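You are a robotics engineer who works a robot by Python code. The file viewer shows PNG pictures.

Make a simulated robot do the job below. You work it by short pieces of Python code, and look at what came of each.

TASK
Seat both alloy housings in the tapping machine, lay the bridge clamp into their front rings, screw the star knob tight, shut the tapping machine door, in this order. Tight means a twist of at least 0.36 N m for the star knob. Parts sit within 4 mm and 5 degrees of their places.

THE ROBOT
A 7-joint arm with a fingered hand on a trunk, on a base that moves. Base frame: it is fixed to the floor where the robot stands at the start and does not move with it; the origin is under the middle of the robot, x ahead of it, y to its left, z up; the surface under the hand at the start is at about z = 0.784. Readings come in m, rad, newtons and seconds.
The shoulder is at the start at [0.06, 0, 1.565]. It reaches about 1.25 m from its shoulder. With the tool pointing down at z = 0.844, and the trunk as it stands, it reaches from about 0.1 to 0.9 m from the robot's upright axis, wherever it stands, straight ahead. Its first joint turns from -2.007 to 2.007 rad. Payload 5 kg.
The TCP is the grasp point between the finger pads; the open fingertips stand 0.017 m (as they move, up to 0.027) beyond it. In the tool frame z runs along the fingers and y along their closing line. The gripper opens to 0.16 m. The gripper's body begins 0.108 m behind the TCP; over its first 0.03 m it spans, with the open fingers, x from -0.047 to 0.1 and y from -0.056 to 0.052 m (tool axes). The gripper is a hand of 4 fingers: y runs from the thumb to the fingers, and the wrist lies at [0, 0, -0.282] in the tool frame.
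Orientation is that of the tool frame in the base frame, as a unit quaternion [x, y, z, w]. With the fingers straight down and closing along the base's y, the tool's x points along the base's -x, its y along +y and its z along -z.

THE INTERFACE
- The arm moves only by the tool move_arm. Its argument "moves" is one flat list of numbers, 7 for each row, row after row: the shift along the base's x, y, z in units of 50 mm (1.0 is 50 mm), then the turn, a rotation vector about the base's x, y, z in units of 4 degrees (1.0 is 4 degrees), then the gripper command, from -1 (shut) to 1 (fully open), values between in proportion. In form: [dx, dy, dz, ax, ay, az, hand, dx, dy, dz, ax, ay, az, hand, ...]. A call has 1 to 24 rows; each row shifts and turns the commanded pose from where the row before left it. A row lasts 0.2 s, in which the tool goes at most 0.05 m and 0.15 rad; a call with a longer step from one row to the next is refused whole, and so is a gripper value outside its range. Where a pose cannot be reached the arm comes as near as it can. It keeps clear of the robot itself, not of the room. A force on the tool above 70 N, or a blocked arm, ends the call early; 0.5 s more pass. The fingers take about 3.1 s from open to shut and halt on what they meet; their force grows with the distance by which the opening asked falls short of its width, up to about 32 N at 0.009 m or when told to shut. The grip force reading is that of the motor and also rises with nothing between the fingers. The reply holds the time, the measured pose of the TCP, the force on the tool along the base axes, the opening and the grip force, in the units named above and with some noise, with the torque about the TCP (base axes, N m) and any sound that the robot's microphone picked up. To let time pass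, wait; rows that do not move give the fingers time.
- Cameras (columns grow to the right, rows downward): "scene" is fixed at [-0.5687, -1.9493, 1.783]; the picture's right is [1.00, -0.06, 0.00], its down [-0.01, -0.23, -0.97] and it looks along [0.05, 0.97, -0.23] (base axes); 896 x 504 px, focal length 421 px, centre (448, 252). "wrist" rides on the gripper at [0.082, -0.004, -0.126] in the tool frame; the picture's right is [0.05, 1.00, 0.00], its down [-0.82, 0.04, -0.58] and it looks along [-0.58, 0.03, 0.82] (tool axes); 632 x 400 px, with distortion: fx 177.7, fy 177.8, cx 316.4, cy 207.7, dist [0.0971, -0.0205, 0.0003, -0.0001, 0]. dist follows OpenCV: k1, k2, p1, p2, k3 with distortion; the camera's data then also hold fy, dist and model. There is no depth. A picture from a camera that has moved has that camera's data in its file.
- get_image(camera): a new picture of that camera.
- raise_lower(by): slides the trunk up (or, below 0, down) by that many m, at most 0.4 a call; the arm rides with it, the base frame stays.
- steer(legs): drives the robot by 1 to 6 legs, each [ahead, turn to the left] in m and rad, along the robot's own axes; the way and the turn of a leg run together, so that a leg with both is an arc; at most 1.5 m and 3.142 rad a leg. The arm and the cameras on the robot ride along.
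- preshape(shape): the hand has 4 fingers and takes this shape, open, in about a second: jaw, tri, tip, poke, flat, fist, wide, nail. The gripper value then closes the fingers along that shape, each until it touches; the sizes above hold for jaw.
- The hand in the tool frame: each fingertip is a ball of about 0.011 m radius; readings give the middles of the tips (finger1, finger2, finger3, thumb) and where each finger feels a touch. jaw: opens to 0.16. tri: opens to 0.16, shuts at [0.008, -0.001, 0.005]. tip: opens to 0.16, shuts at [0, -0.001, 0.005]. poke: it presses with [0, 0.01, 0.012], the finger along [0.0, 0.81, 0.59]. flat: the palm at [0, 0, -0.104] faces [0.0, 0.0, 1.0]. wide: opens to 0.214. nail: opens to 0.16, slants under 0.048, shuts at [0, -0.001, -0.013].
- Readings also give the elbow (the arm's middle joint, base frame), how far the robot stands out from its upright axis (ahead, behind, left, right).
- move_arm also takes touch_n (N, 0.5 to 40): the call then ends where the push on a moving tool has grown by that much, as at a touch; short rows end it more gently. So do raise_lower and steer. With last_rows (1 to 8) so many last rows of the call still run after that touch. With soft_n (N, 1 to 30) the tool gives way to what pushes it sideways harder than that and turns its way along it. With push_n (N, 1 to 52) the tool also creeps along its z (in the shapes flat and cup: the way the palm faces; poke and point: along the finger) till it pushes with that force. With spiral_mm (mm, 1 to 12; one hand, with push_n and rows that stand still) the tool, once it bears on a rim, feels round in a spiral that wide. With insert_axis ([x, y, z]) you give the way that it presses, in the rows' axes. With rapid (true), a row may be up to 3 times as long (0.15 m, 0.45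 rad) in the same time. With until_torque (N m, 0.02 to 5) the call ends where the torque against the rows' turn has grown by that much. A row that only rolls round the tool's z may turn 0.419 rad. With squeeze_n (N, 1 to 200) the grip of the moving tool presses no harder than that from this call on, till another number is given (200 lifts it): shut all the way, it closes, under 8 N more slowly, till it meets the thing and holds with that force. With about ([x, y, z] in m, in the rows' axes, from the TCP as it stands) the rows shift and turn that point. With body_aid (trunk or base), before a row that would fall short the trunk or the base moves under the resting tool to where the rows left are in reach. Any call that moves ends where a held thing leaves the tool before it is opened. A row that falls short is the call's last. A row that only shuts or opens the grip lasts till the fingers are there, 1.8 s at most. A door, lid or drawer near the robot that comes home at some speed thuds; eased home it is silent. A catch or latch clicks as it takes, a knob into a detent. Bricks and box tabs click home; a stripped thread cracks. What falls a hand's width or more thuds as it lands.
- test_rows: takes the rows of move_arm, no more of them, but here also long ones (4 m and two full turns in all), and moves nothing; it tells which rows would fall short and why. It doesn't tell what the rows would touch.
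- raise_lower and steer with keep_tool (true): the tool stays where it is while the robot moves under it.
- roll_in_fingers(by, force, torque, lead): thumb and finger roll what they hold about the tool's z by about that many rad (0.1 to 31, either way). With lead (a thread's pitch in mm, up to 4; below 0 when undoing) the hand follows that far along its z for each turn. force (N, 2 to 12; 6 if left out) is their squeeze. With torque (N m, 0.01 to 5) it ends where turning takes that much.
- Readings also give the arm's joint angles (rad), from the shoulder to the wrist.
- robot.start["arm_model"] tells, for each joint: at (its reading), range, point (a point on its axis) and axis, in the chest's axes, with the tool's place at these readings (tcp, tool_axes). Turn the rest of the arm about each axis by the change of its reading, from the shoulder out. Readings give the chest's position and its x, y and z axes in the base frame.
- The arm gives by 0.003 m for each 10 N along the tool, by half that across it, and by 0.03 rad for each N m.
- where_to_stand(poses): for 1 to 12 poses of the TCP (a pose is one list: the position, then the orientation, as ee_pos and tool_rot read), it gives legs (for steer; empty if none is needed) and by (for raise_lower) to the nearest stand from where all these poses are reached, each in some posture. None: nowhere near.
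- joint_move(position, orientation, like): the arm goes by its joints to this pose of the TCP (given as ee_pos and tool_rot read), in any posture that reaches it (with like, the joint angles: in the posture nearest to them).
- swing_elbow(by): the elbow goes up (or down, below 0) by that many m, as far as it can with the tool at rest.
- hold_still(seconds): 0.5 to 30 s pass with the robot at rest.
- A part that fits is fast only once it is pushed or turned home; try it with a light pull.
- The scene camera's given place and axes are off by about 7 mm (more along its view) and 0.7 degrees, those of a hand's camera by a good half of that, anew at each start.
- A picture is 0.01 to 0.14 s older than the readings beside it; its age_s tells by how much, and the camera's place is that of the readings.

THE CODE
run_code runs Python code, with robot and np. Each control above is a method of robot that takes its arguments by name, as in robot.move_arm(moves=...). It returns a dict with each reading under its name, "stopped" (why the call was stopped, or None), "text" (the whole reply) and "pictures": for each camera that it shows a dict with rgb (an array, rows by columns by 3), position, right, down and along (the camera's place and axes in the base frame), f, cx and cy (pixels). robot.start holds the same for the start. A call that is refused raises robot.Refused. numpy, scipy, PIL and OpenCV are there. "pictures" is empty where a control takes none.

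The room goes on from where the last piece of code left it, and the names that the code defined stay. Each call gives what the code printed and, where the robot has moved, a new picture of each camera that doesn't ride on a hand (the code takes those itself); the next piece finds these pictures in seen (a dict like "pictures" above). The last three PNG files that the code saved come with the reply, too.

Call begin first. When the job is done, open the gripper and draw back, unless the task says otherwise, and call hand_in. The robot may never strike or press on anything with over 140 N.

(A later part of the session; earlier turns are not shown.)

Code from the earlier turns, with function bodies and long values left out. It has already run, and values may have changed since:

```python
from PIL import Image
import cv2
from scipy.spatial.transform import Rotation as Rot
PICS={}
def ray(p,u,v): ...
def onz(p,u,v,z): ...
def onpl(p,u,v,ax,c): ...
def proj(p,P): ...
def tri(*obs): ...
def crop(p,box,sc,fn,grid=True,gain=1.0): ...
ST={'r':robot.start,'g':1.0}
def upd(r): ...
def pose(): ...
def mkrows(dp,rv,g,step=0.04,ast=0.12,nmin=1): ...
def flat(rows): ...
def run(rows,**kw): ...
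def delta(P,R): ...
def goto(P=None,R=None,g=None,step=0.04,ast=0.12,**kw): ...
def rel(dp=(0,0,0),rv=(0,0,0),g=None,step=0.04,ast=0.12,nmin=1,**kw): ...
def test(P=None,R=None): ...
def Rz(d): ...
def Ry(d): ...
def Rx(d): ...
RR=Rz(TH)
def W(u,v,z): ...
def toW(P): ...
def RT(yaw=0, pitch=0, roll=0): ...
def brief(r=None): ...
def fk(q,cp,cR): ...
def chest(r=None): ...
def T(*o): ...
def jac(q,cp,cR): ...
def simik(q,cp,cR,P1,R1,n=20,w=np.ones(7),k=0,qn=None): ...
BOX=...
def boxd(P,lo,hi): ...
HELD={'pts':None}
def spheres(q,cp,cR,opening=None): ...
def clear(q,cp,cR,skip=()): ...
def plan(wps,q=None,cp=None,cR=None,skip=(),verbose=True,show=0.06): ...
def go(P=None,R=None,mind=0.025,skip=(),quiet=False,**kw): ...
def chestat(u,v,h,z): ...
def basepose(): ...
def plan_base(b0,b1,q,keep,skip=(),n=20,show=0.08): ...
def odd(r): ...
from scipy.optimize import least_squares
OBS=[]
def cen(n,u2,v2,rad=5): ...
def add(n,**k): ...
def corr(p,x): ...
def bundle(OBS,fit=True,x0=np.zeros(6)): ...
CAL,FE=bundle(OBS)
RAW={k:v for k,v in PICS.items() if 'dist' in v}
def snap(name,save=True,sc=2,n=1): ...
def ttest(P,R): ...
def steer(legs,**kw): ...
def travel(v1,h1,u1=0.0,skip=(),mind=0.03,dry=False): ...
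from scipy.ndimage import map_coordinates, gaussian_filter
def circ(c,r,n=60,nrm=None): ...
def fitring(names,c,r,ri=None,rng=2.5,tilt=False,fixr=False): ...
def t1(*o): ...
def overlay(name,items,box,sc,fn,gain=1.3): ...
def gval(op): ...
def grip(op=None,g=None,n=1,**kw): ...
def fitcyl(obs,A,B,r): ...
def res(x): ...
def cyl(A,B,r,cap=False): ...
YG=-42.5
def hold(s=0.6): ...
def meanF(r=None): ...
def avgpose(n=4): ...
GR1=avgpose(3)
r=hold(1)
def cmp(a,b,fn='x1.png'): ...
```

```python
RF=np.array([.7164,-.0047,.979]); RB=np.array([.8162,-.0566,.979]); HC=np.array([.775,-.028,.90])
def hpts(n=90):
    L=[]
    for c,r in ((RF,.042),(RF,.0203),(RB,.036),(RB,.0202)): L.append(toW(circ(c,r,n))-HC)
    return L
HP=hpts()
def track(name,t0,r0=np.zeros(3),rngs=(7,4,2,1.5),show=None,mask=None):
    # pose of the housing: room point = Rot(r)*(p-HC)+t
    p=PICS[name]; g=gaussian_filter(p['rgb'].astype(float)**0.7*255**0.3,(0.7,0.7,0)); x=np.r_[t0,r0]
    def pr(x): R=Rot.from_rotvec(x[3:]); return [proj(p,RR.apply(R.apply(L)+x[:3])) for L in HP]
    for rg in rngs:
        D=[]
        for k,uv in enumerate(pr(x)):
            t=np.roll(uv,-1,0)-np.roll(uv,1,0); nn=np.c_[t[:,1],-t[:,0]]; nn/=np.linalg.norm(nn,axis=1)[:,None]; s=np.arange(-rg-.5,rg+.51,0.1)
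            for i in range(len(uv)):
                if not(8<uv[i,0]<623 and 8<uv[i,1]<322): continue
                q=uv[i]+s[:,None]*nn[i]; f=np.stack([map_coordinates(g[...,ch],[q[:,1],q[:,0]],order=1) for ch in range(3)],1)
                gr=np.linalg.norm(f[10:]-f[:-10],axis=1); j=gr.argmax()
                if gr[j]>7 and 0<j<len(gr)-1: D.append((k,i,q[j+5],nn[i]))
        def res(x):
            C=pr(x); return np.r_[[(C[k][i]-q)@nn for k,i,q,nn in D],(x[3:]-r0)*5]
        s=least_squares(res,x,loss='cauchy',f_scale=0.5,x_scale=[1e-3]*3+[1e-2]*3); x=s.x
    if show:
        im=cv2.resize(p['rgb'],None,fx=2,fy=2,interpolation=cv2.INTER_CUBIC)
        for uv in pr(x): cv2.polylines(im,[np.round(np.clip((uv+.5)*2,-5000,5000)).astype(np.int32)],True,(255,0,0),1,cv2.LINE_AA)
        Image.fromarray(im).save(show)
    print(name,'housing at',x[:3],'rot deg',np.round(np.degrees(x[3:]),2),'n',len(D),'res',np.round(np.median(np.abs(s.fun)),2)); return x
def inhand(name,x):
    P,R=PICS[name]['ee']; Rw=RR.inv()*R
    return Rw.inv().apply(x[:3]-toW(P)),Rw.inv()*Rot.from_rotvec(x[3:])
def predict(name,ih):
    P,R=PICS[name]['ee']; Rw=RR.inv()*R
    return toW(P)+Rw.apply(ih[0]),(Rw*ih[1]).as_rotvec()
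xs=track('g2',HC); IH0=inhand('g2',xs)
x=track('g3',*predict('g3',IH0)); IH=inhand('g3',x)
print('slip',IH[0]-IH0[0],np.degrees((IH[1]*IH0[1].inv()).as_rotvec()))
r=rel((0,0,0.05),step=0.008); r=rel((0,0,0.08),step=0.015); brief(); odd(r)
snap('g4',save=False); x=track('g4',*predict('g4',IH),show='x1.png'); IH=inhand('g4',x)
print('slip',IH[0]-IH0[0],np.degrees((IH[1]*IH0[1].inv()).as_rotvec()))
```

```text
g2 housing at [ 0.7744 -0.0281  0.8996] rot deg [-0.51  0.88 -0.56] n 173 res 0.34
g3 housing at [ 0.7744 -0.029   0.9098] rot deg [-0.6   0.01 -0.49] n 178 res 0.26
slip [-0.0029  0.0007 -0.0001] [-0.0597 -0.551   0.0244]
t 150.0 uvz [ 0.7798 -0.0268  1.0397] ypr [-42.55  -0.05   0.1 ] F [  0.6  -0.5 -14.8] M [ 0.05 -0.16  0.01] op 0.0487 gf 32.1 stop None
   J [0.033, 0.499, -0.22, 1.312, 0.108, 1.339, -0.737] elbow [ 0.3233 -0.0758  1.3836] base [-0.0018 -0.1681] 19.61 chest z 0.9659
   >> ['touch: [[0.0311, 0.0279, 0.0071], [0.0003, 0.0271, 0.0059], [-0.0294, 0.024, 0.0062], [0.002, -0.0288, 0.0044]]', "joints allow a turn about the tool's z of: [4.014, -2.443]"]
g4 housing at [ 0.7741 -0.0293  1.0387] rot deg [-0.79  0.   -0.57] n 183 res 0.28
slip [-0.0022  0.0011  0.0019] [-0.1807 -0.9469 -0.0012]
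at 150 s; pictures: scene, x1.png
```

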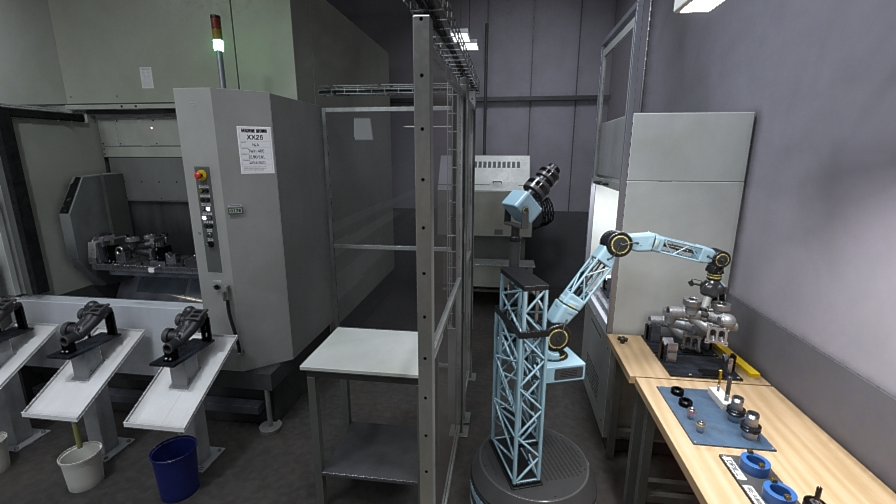

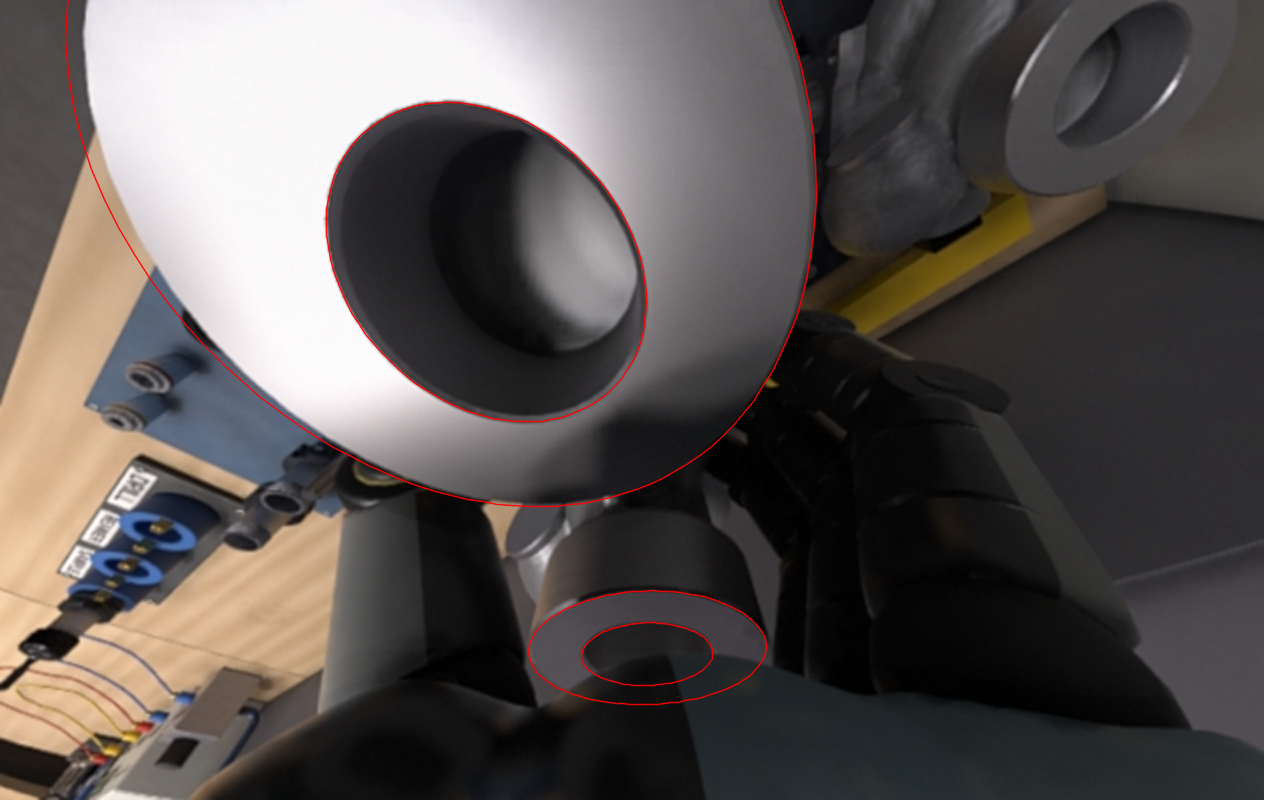

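```python
def camfr(p): return toW(p['position']),RR.inv()*Rot.from_matrix(np.array([p['right'],p['down'],p['along']]).T)
def inhand(name,x):
    c,Rc=camfr(PICS[name]); return Rc.inv().apply(x[:3]-c),Rc.inv()*Rot.from_rotvec(x[3:])
def predict(name,ih):
    c,Rc=camfr(PICS[name]); return c+Rc.apply(ih[0]),(Rc*ih[1]).as_rotvec()
HP=[toW(circ(c,r,90))-HC for c,r in ((RF,.0413),(RF,.0203),(RB,.036),(RB,.0202))]
xs=track('g2',HC); IH0=inhand('g2',xs)
def slip(name,ih,show=None):
    x=track(name,*predict(name,ih),show=show); t0,r0=predict(name,IH0)
    print('   slip mm',np.round((x[:3]-t0)*1000,1),'deg',np.round(np.degrees((Rot.from_rotvec(x[3:])*Rot.from_rotvec(r0).inv()).as_rotvec()),2)); return x,inhand(name,x)
x,IH=slip('g3',IH0); x,IH=slip('g4',IH)
HS=[([.645,.0235,.902],.04),([.70,.02,.902],.034),([.745,.006,.9],.034),([.82,-.063,.908],.034),([.8265,-.108,.915],.033),(RF-[0,0,.014],.045),(RB-[0,0,.014],.04),([.88,-.058,.872],.025),([.76,-.095,.812],.016),([.82,-.122,.812],.016),([.76,-.095,.875],.016),([.78,-.06,.855],.035)]
Rt=RT(YG); HELDH=[(Rt.inv().apply(W(*c)-GR1[0]),r) for c,r in HS]; HELD['pts']=HELDH
BOX['h2']=([0.67,0.085,0.79],[0.90,0.29,0.98]); BOX['h2f']=([0.60,0.21,0.79],[0.70,0.29,0.932])
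BOX['V1']=([0.515,0.585,0.85],[0.59,0.67,0.965]); BOX['V2']=([0.515,0.885,0.85],[0.59,0.97,0.965])
go(W(0.78,-0.04,1.08),RT(YG),step=0.015)
go(W(0.44,-0.02,1.085),RT(YG),step=0.025)
travel(0.5,30,dry=True)
```

```text
g2 housing at [ 0.7748 -0.0263  0.8999] rot deg [ 0.55  0.75 -0.35] n 190 res 0.26
g3 housing at [ 0.7749 -0.0272  0.91  ] rot deg [ 0.51 -0.22 -0.32] n 194 res 0.23
   slip mm [ 0.   0.1 -0.7] deg [-0.26 -0.53 -0.02]
g4 housing at [ 0.7746 -0.0275  1.039 ] rot deg [ 0.37 -0.19 -0.46] n 202 res 0.2
   slip mm [-0.   0.1 -1. ] deg [-0.29 -0.79 -0.07]
t 151.1 uvz [ 0.7811 -0.0395  1.0793] ypr [-42.55  -0.05   0.1 ] F [  0.    0.3 -15.4] M [ 0.04 -0.21 -0.01] op 0.0487 gf 31.5 stop None
   J [0.054, 0.485, -0.22, 1.244, 0.105, 1.419, -0.75] elbow [ 0.3207 -0.0817  1.3882] base [-0.0018 -0.1681] 19.61 chest z 0.9659
t 154.3 uvz [ 0.44   -0.0208  1.0842] ypr [-42.45   0.61   0.05] F [  1.2  -0.2 -14.7] M [ 0.03 -0.17 -0.01] op 0.0487 gf 31.9 stop None
   J [-0.117, -0.19, -0.112, 2.066, -0.031, 1.258, -0.468] elbow [ 0.0129 -0.1747  1.4635] base [-0.0018 -0.1681] 19.61 chest z 0.9659
 base [-0.   -0.17 89.85  0.97] tcp [0.008 0.295 1.085] q [-0.12 -0.19 -0.11  2.07 -0.03  1.26 -0.47] elb [ 0.01 -0.16  1.46] {('held', 'mR'): 0.059}
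 base [ 0.    0.5  89.85  0.97] tcp [0.009 0.963 1.085] q [-0.12 -0.19 -0.11  2.07 -0.03  1.26 -0.47] elb [0.01 0.51 1.46] {}
 base [ 0.    0.5  30.    0.97] tcp [0.405 0.724 1.085] q [-0.12 -0.19 -0.11  2.07 -0.03  1.26 -0.47] elb [0.01 0.49 1.46] {('held', 'V1'): 0.049}
at 154 s; pictures: scene
```

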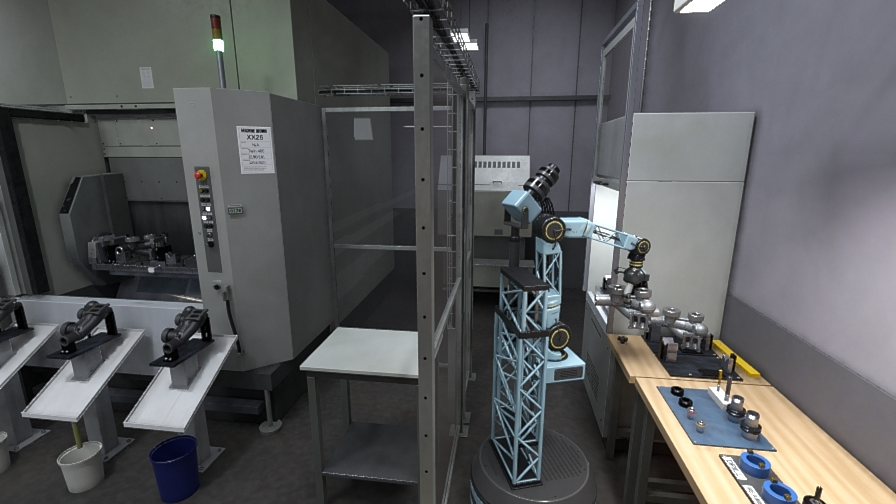

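```python
snap('g5',save=False); x,IH=slip('g5',IH)
travel(0.5,28)
snap('g6',save=False); x,IH=slip('g6',IH,show='x1.png')
```

```text
g5 housing at [ 0.4335 -0.0219  1.0844] rot deg [-0.11 -1.04 -0.73] n 205 res 0.25
   slip mm [-0.3  0.1 -1.3] deg [-0.36 -1.29 -0.19]
 base [-0.   -0.17 89.85  0.97] tcp [0.008 0.295 1.085] q [-0.12 -0.19 -0.11  2.07 -0.03  1.26 -0.47] elb [ 0.01 -0.16  1.46] {('held', 'mR'): 0.059}
 base [ 0.    0.5  89.85  0.97] tcp [0.009 0.963 1.085] q [-0.12 -0.19 -0.11  2.07 -0.03  1.26 -0.47] elb [0.01 0.51 1.46] {}
 base [ 0.    0.5  28.    0.97] tcp [0.413 0.71  1.085] q [-0.12 -0.19 -0.11  2.07 -0.03  1.26 -0.47] elb [0.01 0.49 1.46] {('held', 'V1'): 0.045}
   >> ['touch: [[0.0311, 0.0274, 0.007], [0.0, 0.0266, 0.0061], [-0.0288, 0.0233, 0.0065], [0.0015, -0.0284, 0.0032]]']
   >> ['touch: [[0.0316, 0.0279, 0.0066], [-0.0005, 0.0269, 0.0061], [-0.0294, 0.023, 0.0065], [0.0011, -0.0294, 0.004]]']
   >> ['touch: [[0.0308, 0.0284, 0.0069], [0.0003, 0.0266, 0.0057], [-0.0291, 0.0243, 0.0057], [0.0029, -0.0293, 0.0048]]']
   >> ['touch: [[0.031, 0.0278, 0.0071], [-0.0004, 0.0277, 0.0061], [-0.0289, 0.0251, 0.0061], [0.0019, -0.028, 0.0042]]']
t 165.5 uvz [0.4187 0.7131 1.0858] ypr [-33.98   0.24  -0.27] F [ -0.    0.7 -14.1] M [ 0.1  -0.17 -0.01] op 0.0482 gf 32.5 stop None
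   J [-0.119, -0.187, -0.113, 2.065, -0.028, 1.264, -0.48] elbow [0.0187 0.4998 1.4639] base [0.0041 0.505 ] 27.8 chest z 0.9667
g6 housing at [0.4114 0.7122 1.0841] rot deg [ 0.2  -0.94  7.87] n 189 res 0.2
   slip mm [-0.1  0.4 -1.5] deg [-0.01 -1.56 -0.24]
at 166 s; pictures: scene, x1.png
```

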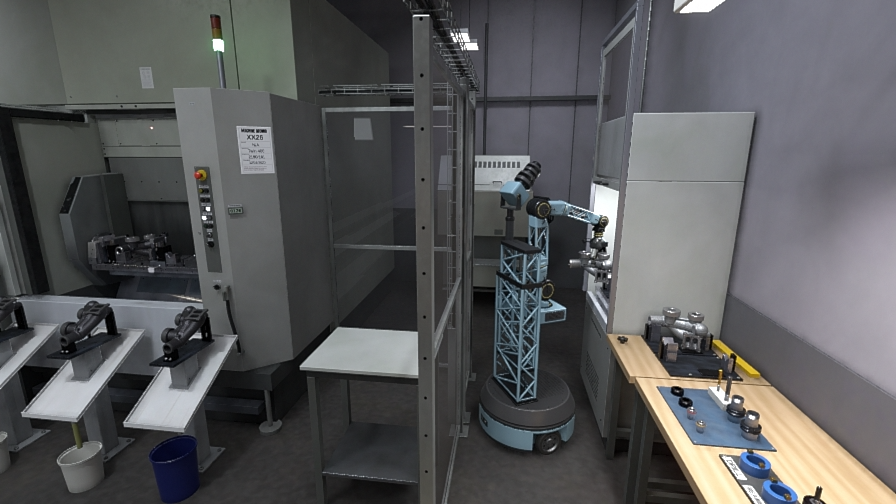

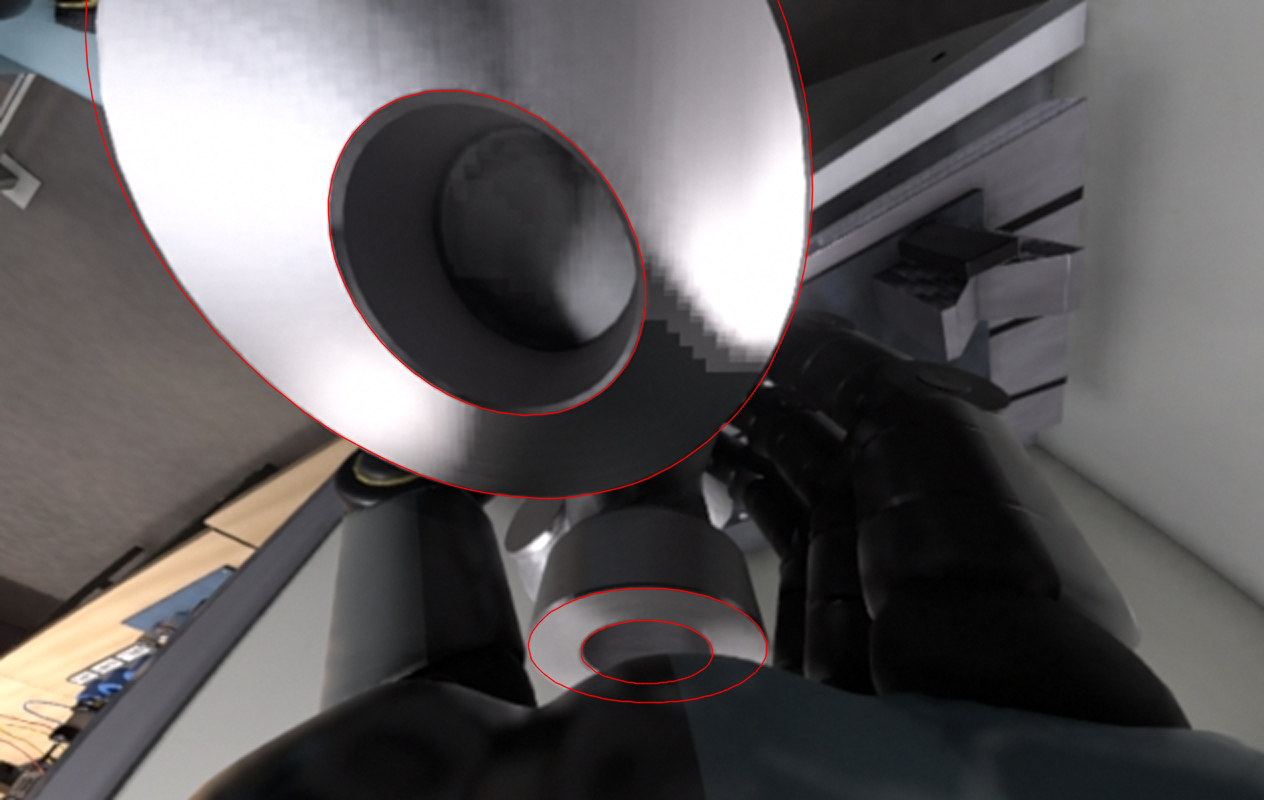

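```python
_P=PICS; PICS=RAW
add('e1',B1a=(542,259),B2a=(756,270),B1d=(698,439),B2c=(726,440))
add('e2',B1a=(708,234),B1c=(494,261))
add('e3',B2a=(566,214),B1b=(569,258),B1d=(777,269))
add('e4',B1a=(643,160),B1c=(513,308))
add('g0',B1d=(789,311),B2c=(827,285),B1a=(480,271))
add('d7'); OBS=[o for o in OBS if o[1]!='M1c']
CAL2,FE=bundle(OBS,x0=CAL); PICS=_P
for f,X in FE.items(): print(f,X)
pat={'a':[0,0,0],'b':[0,.1918,0],'c':[.2042,0,0],'d':[.2042,.1918,0]}
ORG={k:np.mean([X-pat[f[2]] for f,X in FE.items() if f[:2]==k and f not in('B2d',)],0) for k in ('B1','B2','M1','M2')}; print(ORG)
D1=ORG['M1']-ORG['B1']; print('D1',D1)
go(W(0.45,0.60,1.095),RT(YG),step=0.02)
go(W(0.70,0.578,1.09),RT(YG),step=0.02,mind=0.015)
snap('g7',save=False); x,IH=slip('g7',IH)
overlay('g7',[('p',[FE[k] for k in FE if k[0] in 'Ms'])],(0,0,632,400),2,'x1.png')
```

```text
cam [-0.0054 -0.0002  0.0001 -0.005   0.0012  0.0026] sd [0.0004 0.0011 0.0014 0.0012 0.0013 0.0014] rms px 0.24763528964593937
B1a [ 0.6916 -0.1333  0.7916]
B1b [0.6926 0.0581 0.7927]
B1c [ 0.8957 -0.1334  0.794 ]
B1d [0.8972 0.0588 0.7921]
B2a [0.692  0.0954 0.7891]
B2c [0.8971 0.0949 0.7925]
B2d [0.8955 0.286  0.7942]
M1a [0.6088 0.4717 0.8517]
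M1b [0.6084 0.6635 0.8515]
M1d [0.8125 0.6636 0.8531]
M2a [0.6084 0.771  0.8523]
M2b [0.6089 0.9623 0.8546]
M2c [0.8124 0.771  0.8542]
M2d [0.8139 0.9628 0.8532]
stud [0.6337 0.7495 1.0703]
{'B1': array([ 0.6922, -0.1334,  0.7926]), 'B2': array([0.6924, 0.0952, 0.7908]), 'M1': array([0.6085, 0.4717, 0.8521]), 'M2': array([0.6088, 0.7709, 0.8536])}
D1 [-0.0837  0.6051  0.0595]
t 167.8 uvz [0.45   0.5988 1.0932] ypr [-42.55  -0.1   -0.05] F [ -0.2   0.5 -14.6] M [ 0.01 -0.18  0.01] op 0.0482 gf 31.8 stop None
   J [0.103, -0.204, -0.176, 2.058, -0.038, 1.286, -0.609] elbow [0.007  0.5036 1.4636] base [0.0041 0.505 ] 27.92 chest z 0.9665
t 171.0 uvz [0.6992 0.5789 1.0921] ypr [-42.55   0.05  -0.1 ] F [  0.5  -0.2 -13.8] M [ 0.05 -0.17  0.  ] op 0.0482 gf 31.6 stop None
   J [0.209, 0.293, -0.257, 1.508, 0.073, 1.349, -0.817] elbow [0.2392 0.5717 1.4311] base [0.0041 0.505 ] 27.92 chest z 0.9666
g7 housing at [0.6921 0.5791 1.0903] rot deg [ 0.18 -1.49 -0.72] n 190 res 0.24
   slip mm [-0.   0.3 -1.9] deg [-0.33 -2.1  -0.3 ]
at 171 s; pictures: scene, x1.png
```

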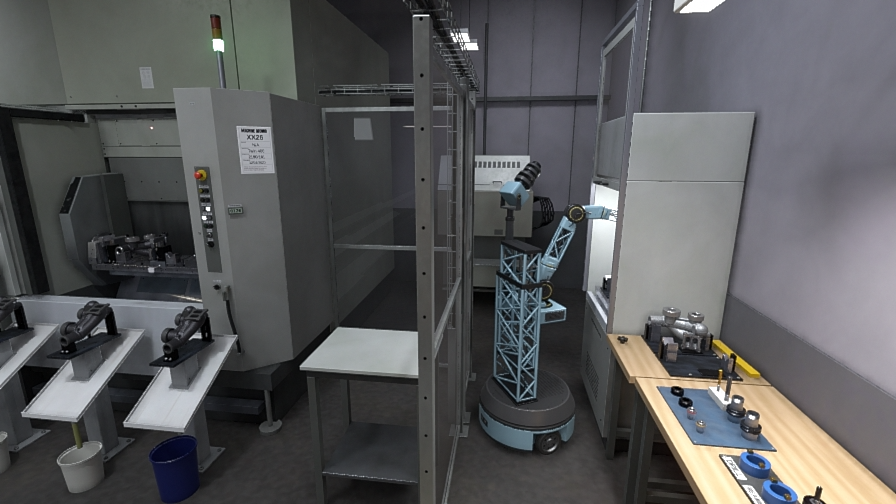

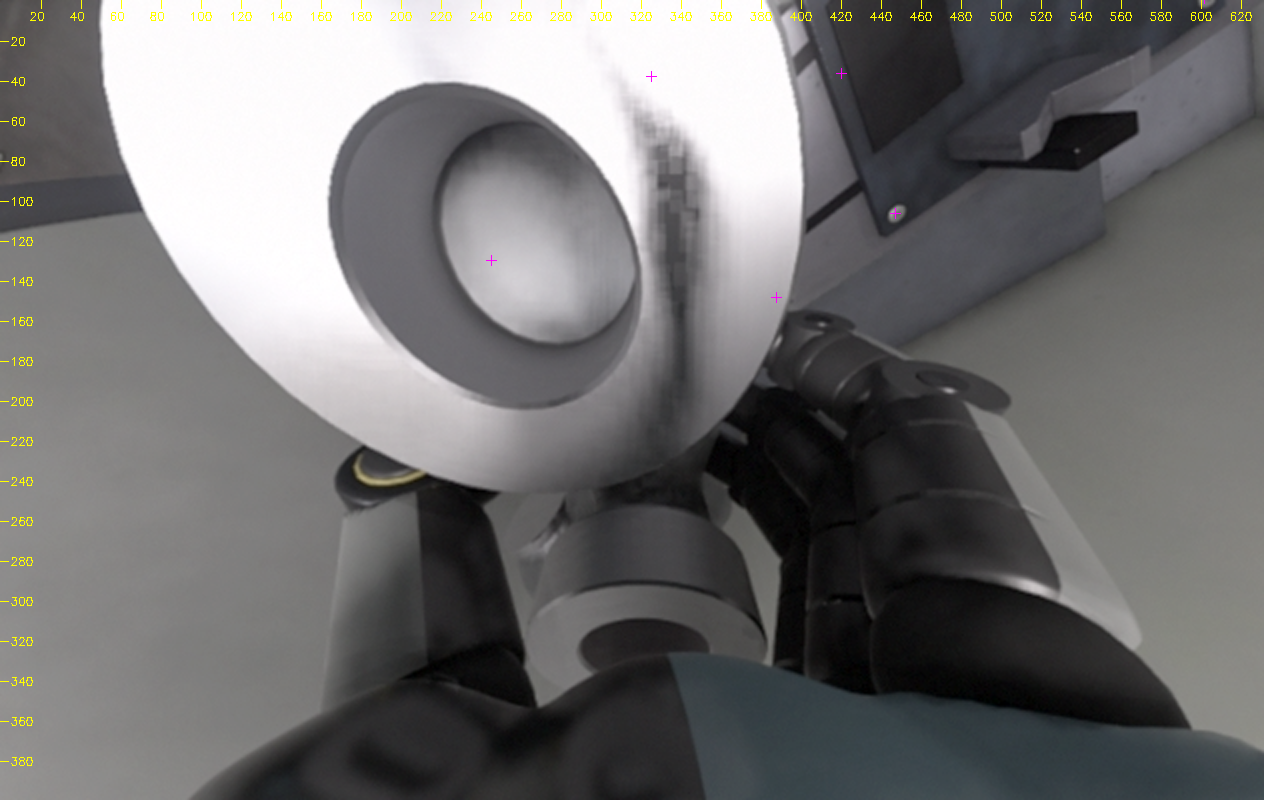

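```python
def servo(name,tgt,dz,ih,step=0.01,**kw):
    snap(name,save=False); x,ih=slip(name,ih)
    dR=Rot.from_rotvec(tgt[3:])*Rot.from_rotvec(x[3:]).inv()
    P=toW(ST['r']['ee_pos']); newc=P+dR.apply(x[:3]-P); dp=tgt[:3]+[0,0,dz]-newc
    print('   corr mm',np.round(dp*1000,1),'deg',np.round(np.degrees(dR.as_rotvec()),2))
    r=rel(RR.apply(dp),RR.apply(dR.as_rotvec()),step=step,ast=0.02,**kw); brief(); return ih
TG=np.r_[xs[:3]+D1,xs[3:]]; print(TG)
IH=servo('g8',TG,0.06,IH)
IH=servo('g9',TG,0.03,IH,touch_n=4)
snap('g10',save=False); x,IH=slip('g10',IH); print('err',np.round((x[:3]-TG[:3])*1000,1),np.degrees(x[3:]-TG[3:]))
```

```text
[ 0.6912  0.5788  0.9594  0.0096  0.013  -0.0061]
g8 housing at [0.6921 0.5791 1.0903] rot deg [ 0.17 -1.48 -0.73] n 191 res 0.24
   slip mm [-0.   0.3 -1.9] deg [-0.34 -2.1  -0.3 ]
   corr mm [ -0.9  -0.2 -71.2] deg [0.39 2.23 0.39]
t 173.1 uvz [0.6986 0.5789 1.0204] ypr [-42.21  -1.74  -1.13] F [ -0.2   0.6 -14.4] M [ 0.06 -0.18  0.03] op 0.0482 gf 31.8 stop None
   J [0.223, 0.34, -0.248, 1.599, 0.093, 1.248, -0.84] elbow [0.26   0.5736 1.4246] base [0.0041 0.505 ] 27.92 chest z 0.9666
g9 housing at [0.6923 0.5784 1.0185] rot deg [ 0.53  0.39 -0.42] n 193 res 0.21
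   slip mm [-0.1  0.3 -2. ] deg [-0.37 -2.2  -0.33]
   corr mm [ -1.1   0.5 -29.1] deg [0.03 0.35 0.07]
t 174.7 uvz [0.6981 0.5796 0.9903] ypr [-42.31  -1.89  -1.08] F [  0.3   0.7 -15.5] M [ 0.07 -0.17  0.01] op 0.0482 gf 31.6 stop None
   J [0.227, 0.358, -0.243, 1.637, 0.098, 1.194, -0.845] elbow [0.2675 0.576  1.4179] base [0.0041 0.505 ] 27.92 chest z 0.9666
g10 housing at [0.6909 0.5783 0.9902] rot deg [ 0.45  0.72 -0.38] n 186 res 0.22
   slip mm [-0.3  0.  -2.1] deg [-0.55 -2.17 -0.36]
err [-0.2 -0.5 30.8] [-0.1054 -0.0301 -0.0263]
at 175 s; pictures: scene
```

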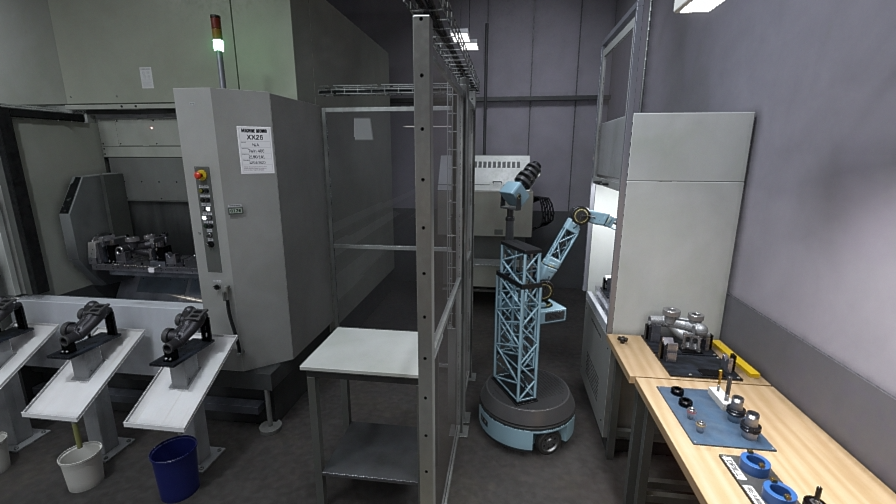

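```python
r=rel((0,0,-0.036),step=0.002,touch_n=5); brief(); odd(r)
r=hold(0.6); print(meanF(),toW(r['moment']))
snap('g11',save=False); x,IH=slip('g11',IH); print('err',np.round((x[:3]-TG[:3])*1000,1),np.degrees(x[3:]-TG[3:]))
```

```text
STOPPED: stopped in row 17: the force on the tool changed by as much as was asked; the commanded pose now lies on the row's line, as far along as the tool got
t 178.6 uvz [0.6987 0.5782 0.9621] ypr [-42.11  -1.89  -1.34] F [  0.2  -1.6 -13.5] M [ 0.02 -0.15  0.06] op 0.0482 gf 31.4 stop stopped in row 17: the force on the tool changed by as much as was asked; the commanded pose now lies on the row's line, as far along as the tool got
   J [0.23, 0.38, -0.239, 1.672, 0.103, 1.141, -0.85] elbow [0.2793 0.5759 1.4155] base [0.0041 0.505 ] 27.92 chest z 0.9665
   >> ['touch: [[0.031, 0.0282, 0.0071], [0.0, 0.0267, 0.0054], [-0.029, 0.0252, 0.0059], [0.0015, -0.0283, 0.0044]]', "joints allow a turn about the tool's z of: [4.712, -1.745]", "stopped in row 17: the force on the tool changed by as much as was asked; the commanded pose now lies on the row's line, as far along as the tool got"]
[  0.0625  -1.6905 -13.51  ] [ 0.0117 -0.1608  0.07  ]
g11 housing at [0.69   0.5796 0.9613] rot deg [ 0.4   0.51 -0.23] n 189 res 0.22
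   slip mm [-0.2  0.2 -2.2] deg [-0.49 -2.35 -0.26]
err [-1.2  0.8  1.9] [-0.1501 -0.241   0.1227]
at 179 s; pictures: scene
```

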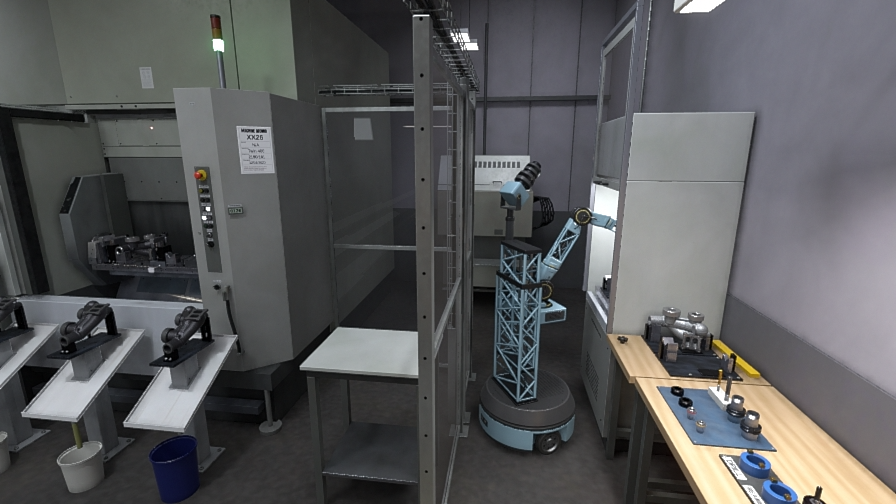

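```python
for i in range(7):
    r=rel((0,0,-0.001)); r=hold(0.5); F=meanF(); print(toW(r['ee_pos']),F,toW(r['moment']))
    if F[2]>-2: break
snap('g12',save=False); x,IH=slip('g12',IH); print('err',np.round((x[:3]-TG[:3])*1000,1),np.degrees(x[3:]-TG[3:]))
```

```text
[0.698  0.5796 0.9607] [  0.0114  -2.4044 -11.2   ] [-0.0275 -0.1177  0.06  ]
[0.698  0.5796 0.9606] [-0.6478 -3.4437 -9.61  ] [-0.0392 -0.1098  0.05  ]
[0.6981 0.5793 0.9603] [-0.8538 -3.8418 -7.61  ] [-0.051 -0.102  0.05 ]
[0.6977 0.5768 0.9617] [-0.3027 -3.9968 -7.33  ] [ 0.0059 -0.1314  0.06  ]
[0.699  0.5769 0.9607] [-1.0696 -4.5477 -5.85  ] [-0.0373 -0.1196  0.1   ]
[0.699  0.5769 0.9606] [-1.1423 -5.3577 -4.8   ] [-0.0294 -0.1079  0.06  ]
[0.6988 0.5765 0.9603] [ 1.1757 -6.0367 -3.46  ] [-0.053  -0.0922 -0.03  ]
g12 housing at [0.6904 0.5759 0.9598] rot deg [ 0.23  0.94 -0.45] n 185 res 0.28
   slip mm [-0.3 -0.  -1.9] deg [-0.55 -2.06 -0.34]
err [-0.7 -2.9  0.4] [-0.3188  0.19   -0.0969]
at 185 s; pictures: scene
```

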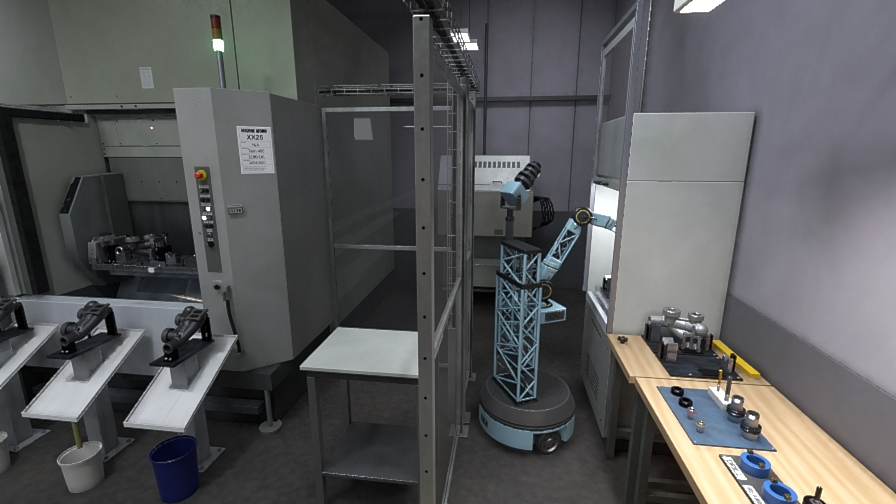

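```python
r=rel(W(0,-0.0015,-0.001)); r=hold(0.5); print(toW(r['ee_pos']),meanF(),toW(r['moment']))
if meanF()[2]<-3:
    r=rel(W(0,0,-0.001)); r=hold(0.5); print(toW(r['ee_pos']),meanF(),toW(r['moment']))
grip(0.06,n=2); grip(0.1,n=2); brief()
snap('g13',save=False); x,_=slip('g13',IH,show='x1.png'); print('err',np.round((x[:3]-TG[:3])*1000,1),np.degrees(x[3:]-TG[3:]))
```

```text
[0.6987 0.5764 0.9601] [-0.0418 -3.7713 -0.65  ] [-0.0118 -0.0431 -0.03  ]
   >> ['mean force: [0.49, -0.18, -2.77]', "joints allow a turn about the tool's z of: [4.712, -1.571]"]
   >> ['mean force: [-0.01, -0.12, -0.11]', "joints allow a turn about the tool's z of: [4.712, -1.571]"]
t 189.8 uvz [0.6987 0.5763 0.9607] ypr [-42.21  -1.89  -1.34] F [ 0.3 -0.5 -0.2] M [ 0.03 -0.03 -0.01] op 0.0974 gf 0.1 stop None
   J [0.234, 0.382, -0.237, 1.674, 0.103, 1.138, -0.852] elbow [0.2795 0.5778 1.4134] base [0.0041 0.505 ] 27.92 chest z 0.9666
g13 housing at [0.691  0.5767 0.9598] rot deg [ 0.21  1.06 -0.62] n 189 res 0.23
   slip mm [ 0.7  0.2 -2.4] deg [-0.67 -1.98 -0.4 ]
err [-0.2 -2.1  0.5] [-0.3409  0.3153 -0.268 ]
at 190 s; pictures: scene, x1.png
```

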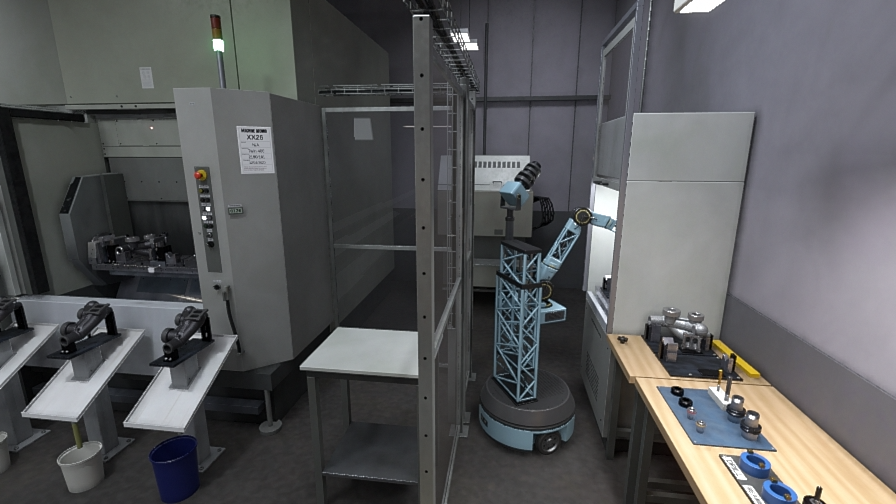

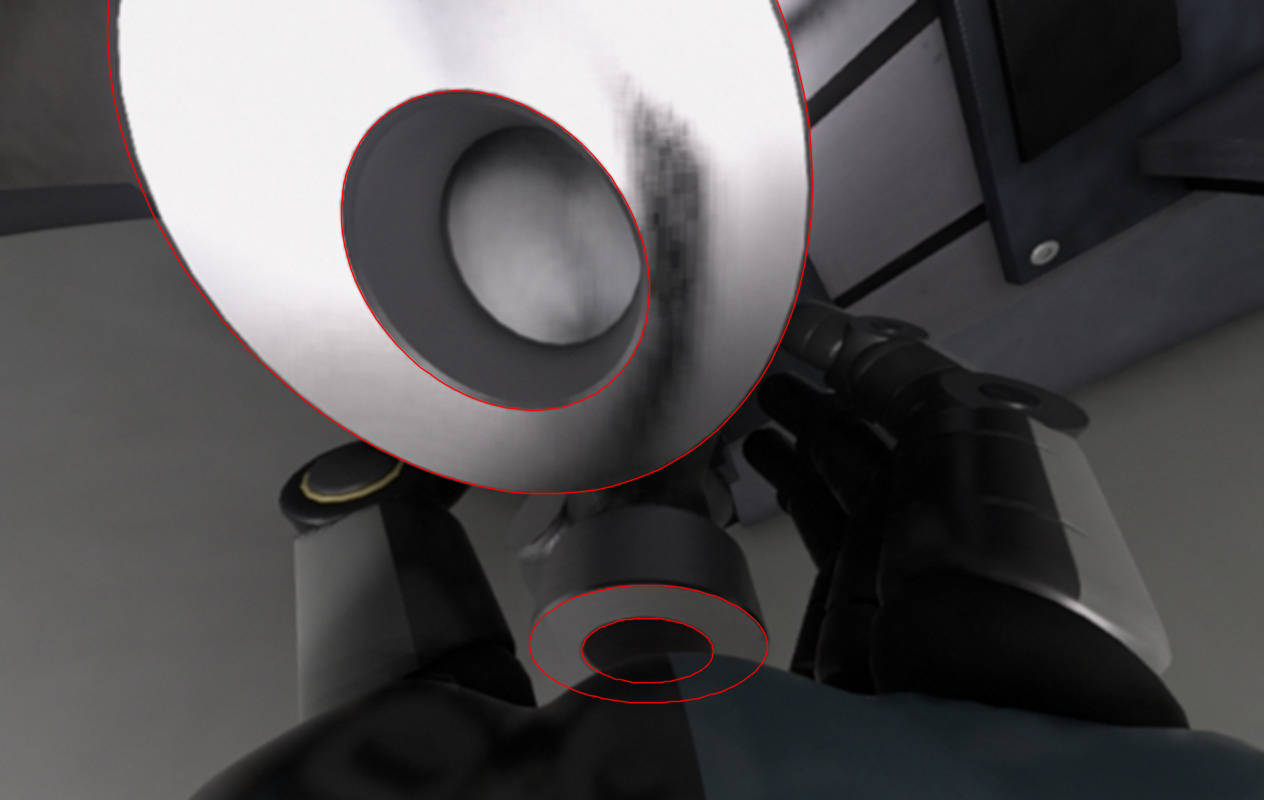

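```python
HELD['pts']=None
grip(0.11,n=1)
r=rel((0,0,0.11),step=0.01,touch_n=4); brief()
go(W(0.66,0.57,1.12),RT(0)); snap('h1',n=2)
go(W(0.60,0.66,1.12),RT(0)); snap('h2',n=2)
m1f=fitring(['h1','h2'],RF+D1,0.042,0.02); m1b=fitring(['h1','h2'],RB+D1,0.036,0.02); print(RF+D1,RB+D1)
```

```text
>> ['mean force: [0.28, 0.12, 0.05]', "joints allow a turn about the tool's z of: [4.712, -1.571]"]
t 195.6 uvz [0.6982 0.578  1.0649] ypr [-42.21  -1.89  -1.34] F [-0.2 -0.5  0.2] M [ 0.   -0.01  0.  ] op 0.1095 gf 0.1 stop None
   J [0.234, 0.323, -0.239, 1.525, 0.084, 1.342, -0.831] elbow [0.2546 0.5699 1.426 ] base [0.0041 0.505 ] 27.92 chest z 0.9666
t 197.4 uvz [0.6571 0.569  1.1192] ypr [ 0.28 -0.01  0.11] F [-0.3 -0.6  0. ] M [0.04 0.01 0.01] op 0.1095 gf 0.1 stop None
   J [0.305, 0.199, -0.141, 1.566, 0.031, 1.381, -1.539] elbow [0.1977 0.549  1.4484] base [0.0041 0.505 ] 27.92 chest z 0.9666
t 199.1 uvz [0.6026 0.6594 1.1212] ypr [ 0.05 -0.24  0.09] F [ 0.3  0.2 -0.1] M [ 0.01  0.03 -0.02] op 0.1095 gf 0.0 stop None
   J [0.19, 0.115, -0.072, 1.667, 0.012, 1.363, -1.353] elbow [0.1559 0.5566 1.4568] base [0.0041 0.505 ] 27.92 chest z 0.9666
ring [0.6348 0.5995 1.0356] r [0.0426 0.0203] tilt [0. 0.] n 177 med res 0.32
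ring [0.7364 0.5468 1.0342] r [0.0375 0.0199] tilt [ 0. -0.] n 173 med res 0.21
[0.6327 0.6004 1.0385] [0.7325 0.5485 1.0385]
at 199 s; pictures: scene, h1.png, h2.png
```

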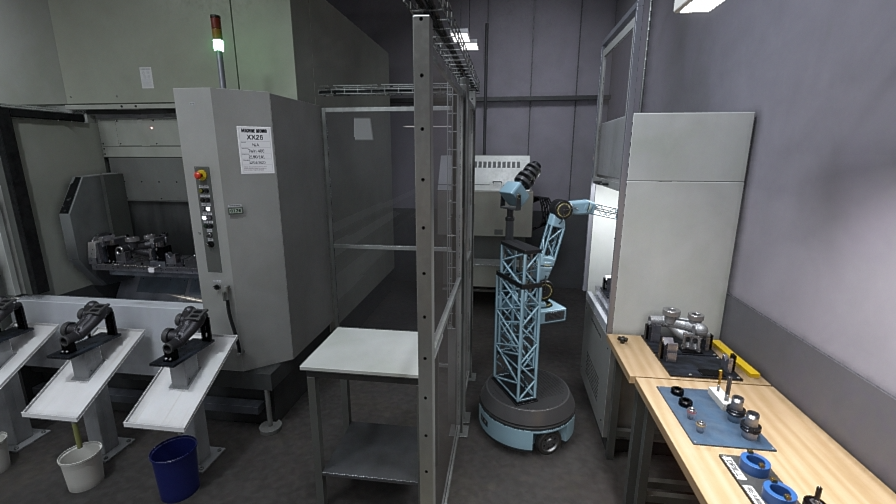

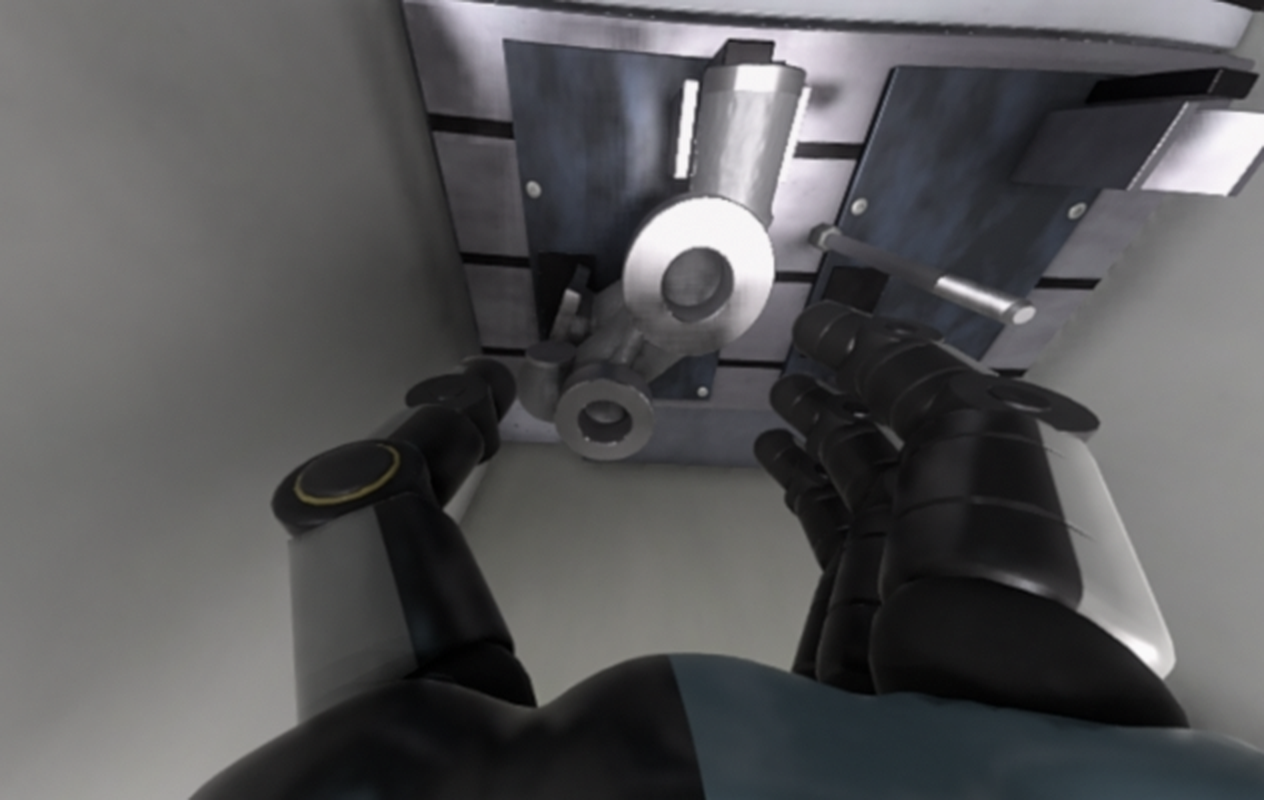

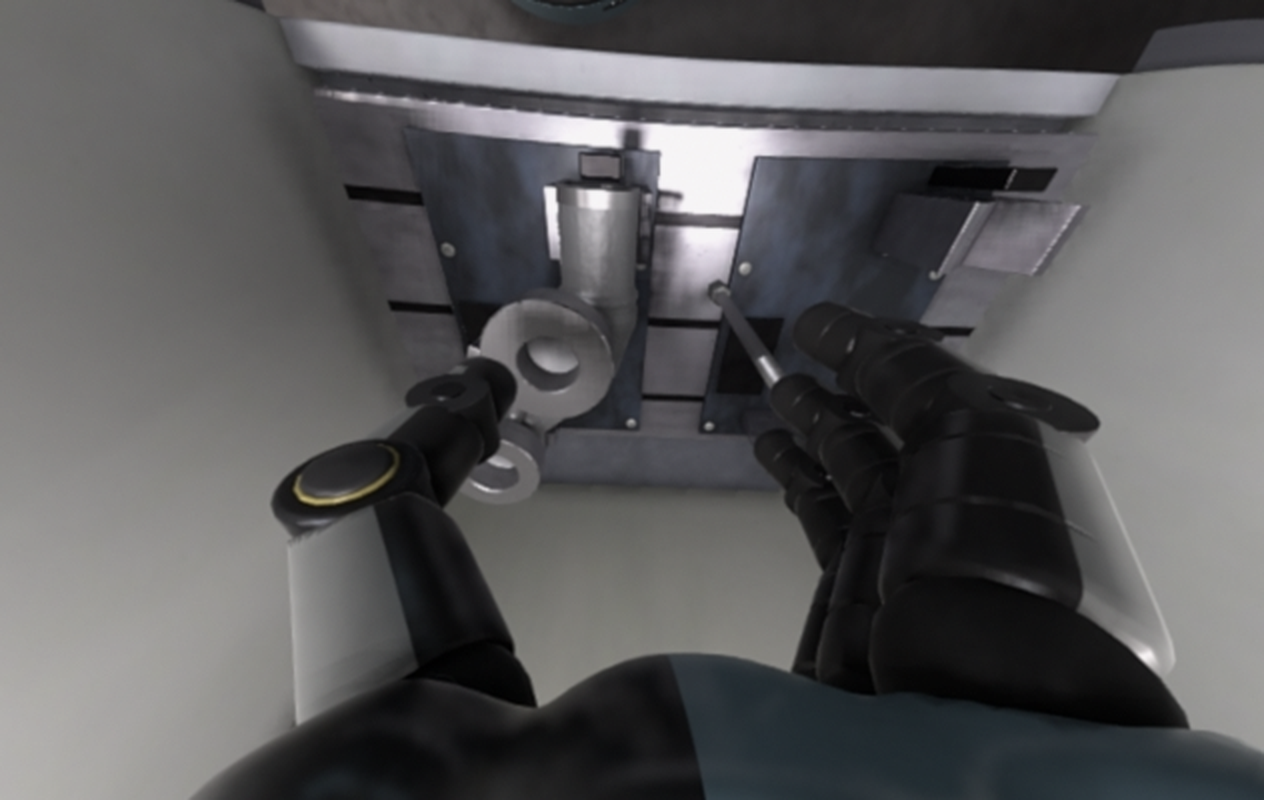

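```python
BOX['mh1']=([0.53,0.45,0.85],[0.82,0.665,1.04])
go(W(0.416,0.72,1.11),RT(0))
travel(-0.12,22)
def toolray(name,u2,v2,xpl):
    p=PICS[name]; P,R=p['ee']; o,d=ray(p,u2/2,v2/2); o=R.inv().apply(o-P); d=R.inv().apply(d); return o+d*(xpl-o[0])/d[0]
print('op .11',toolray('g0',1022,399,0.043),toolray('g0',1097,425,0.043))
print('op .097',toolray('g13',1010,395,0.043),toolray('g13',1088,420,0.043))
print('op .05',toolray('g7',940,380,0.043),toolray('g7',1010,402,0.043))
print('thumb .11',toolray('g0',347,472,0.015),toolray('g0',272,505,0.015))
```

```text
t 200.5 uvz [0.4152 0.7212 1.1097] ypr [0.16 0.11 0.01] F [-0.2 -0.5 -0.4] M [0.   0.05 0.  ] op 0.1095 gf 0.0 stop None
   J [0.066, -0.195, 0.059, 2.018, 0.012, 1.316, -1.098] elbow [0.0077 0.5116 1.4621] base [0.0042 0.505 ] 27.92 chest z 0.9666
 base [ 0.    0.51 89.61  0.97] tcp [0.006 0.968 1.11 ] q [ 0.07 -0.2   0.06  2.02  0.01  1.32 -1.1 ] elb [-0.    0.51  1.46] {}
 base [ 0.   -0.12 89.61  0.97] tcp [0.002 0.343 1.11 ] q [ 0.07 -0.2   0.06  2.02  0.01  1.32 -1.1 ] elb [-0.01 -0.11  1.46] {}
 base [ 0.   -0.12 22.    0.97] tcp [0.429 0.055 1.11 ] q [ 0.07 -0.2   0.06  2.02  0.01  1.32 -1.1 ] elb [ 0.   -0.11  1.46] {('fing', 'mR'): 0.061, ('wrist', 'mR'): 0.073, ('hand', 'mR'): 0.078}
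t 210.8 uvz [0.4348 0.0534 1.1093] ypr [-6.08 -0.11 -0.02] F [-0.2  0.2  0.4] M [ 0.02 -0.03  0.01] op 0.1095 gf 0.1 stop None
   J [0.066, -0.192, 0.059, 2.016, 0.012, 1.319, -1.098] elbow [ 0.0106 -0.1114  1.4647] base [ 0.0047 -0.123 ] 21.61 chest z 0.9659
op .11 [ 0.043   0.0699 -0.0648] [ 0.043   0.0754 -0.0729]
op .097 [ 0.043   0.0727 -0.0602] [ 0.043   0.0798 -0.0688]
op .05 [ 0.043   0.0613 -0.0552] [ 0.043   0.0689 -0.0637]
thumb .11 [ 0.015  -0.0727 -0.0632] [ 0.015  -0.0809 -0.0731]
at 211 s; pictures: scene
```

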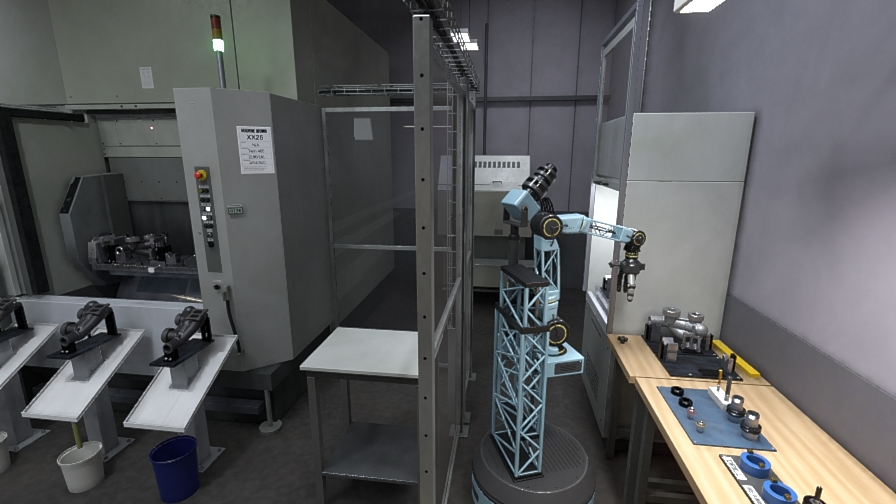

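```python
grip(0.10)
go(W(0.74,0.13,1.05),RT(YG))
snap('i0',n=2)
r=go(W(0.781,0.200,1.0),RT(YG),touch_n=3,step=0.01,mind=0.005,skip=('h2','h2f')); odd(r)
snap('i1',n=2,save=False)
x2=track('i1',HC+[0,0.228,0],show='x1.png'); track('g0',HC)
```

```text
>> ['mean force: [0.03, -0.12, -0.27]', "joints allow a turn about the tool's z of: [3.142, -1.92]"]
t 214.5 uvz [0.741  0.1292 1.0499] ypr [-42.6   -0.1   -0.05] F [0.6 0.5 0.6] M [-0.01 -0.    0.01] op 0.1002 gf 0.1 stop None
   J [0.061, 0.456, 0.007, 1.346, -0.003, 1.339, -0.503] elbow [ 0.3063 -0.0182  1.3944] base [ 0.0046 -0.123 ] 21.61 chest z 0.9659
t 218.7 uvz [0.7786 0.2001 1.0002] ypr [-42.45  -0.15   0.05] F [0.6 0.8 0.1] M [-0.02  0.01  0.  ] op 0.1002 gf 0.0 stop None
   J [-0.002, 0.607, 0.019, 1.208, -0.01, 1.325, -0.428] elbow [0.357  0.0202 1.3535] base [ 0.0047 -0.123 ] 21.61 chest z 0.9659
   >> ["joints allow a turn about the tool's z of: [3.665, -2.793]"]
i1 housing at [0.7737 0.1984 0.9006] rot deg [-0.77  1.59 -0.59] n 333 res 0.34
g0 housing at [ 0.7747 -0.0284  0.9006] rot deg [-0.45  1.52 -0.48] n 345 res 0.29
at 219 s; pictures: scene, i0.png, x1.png
```

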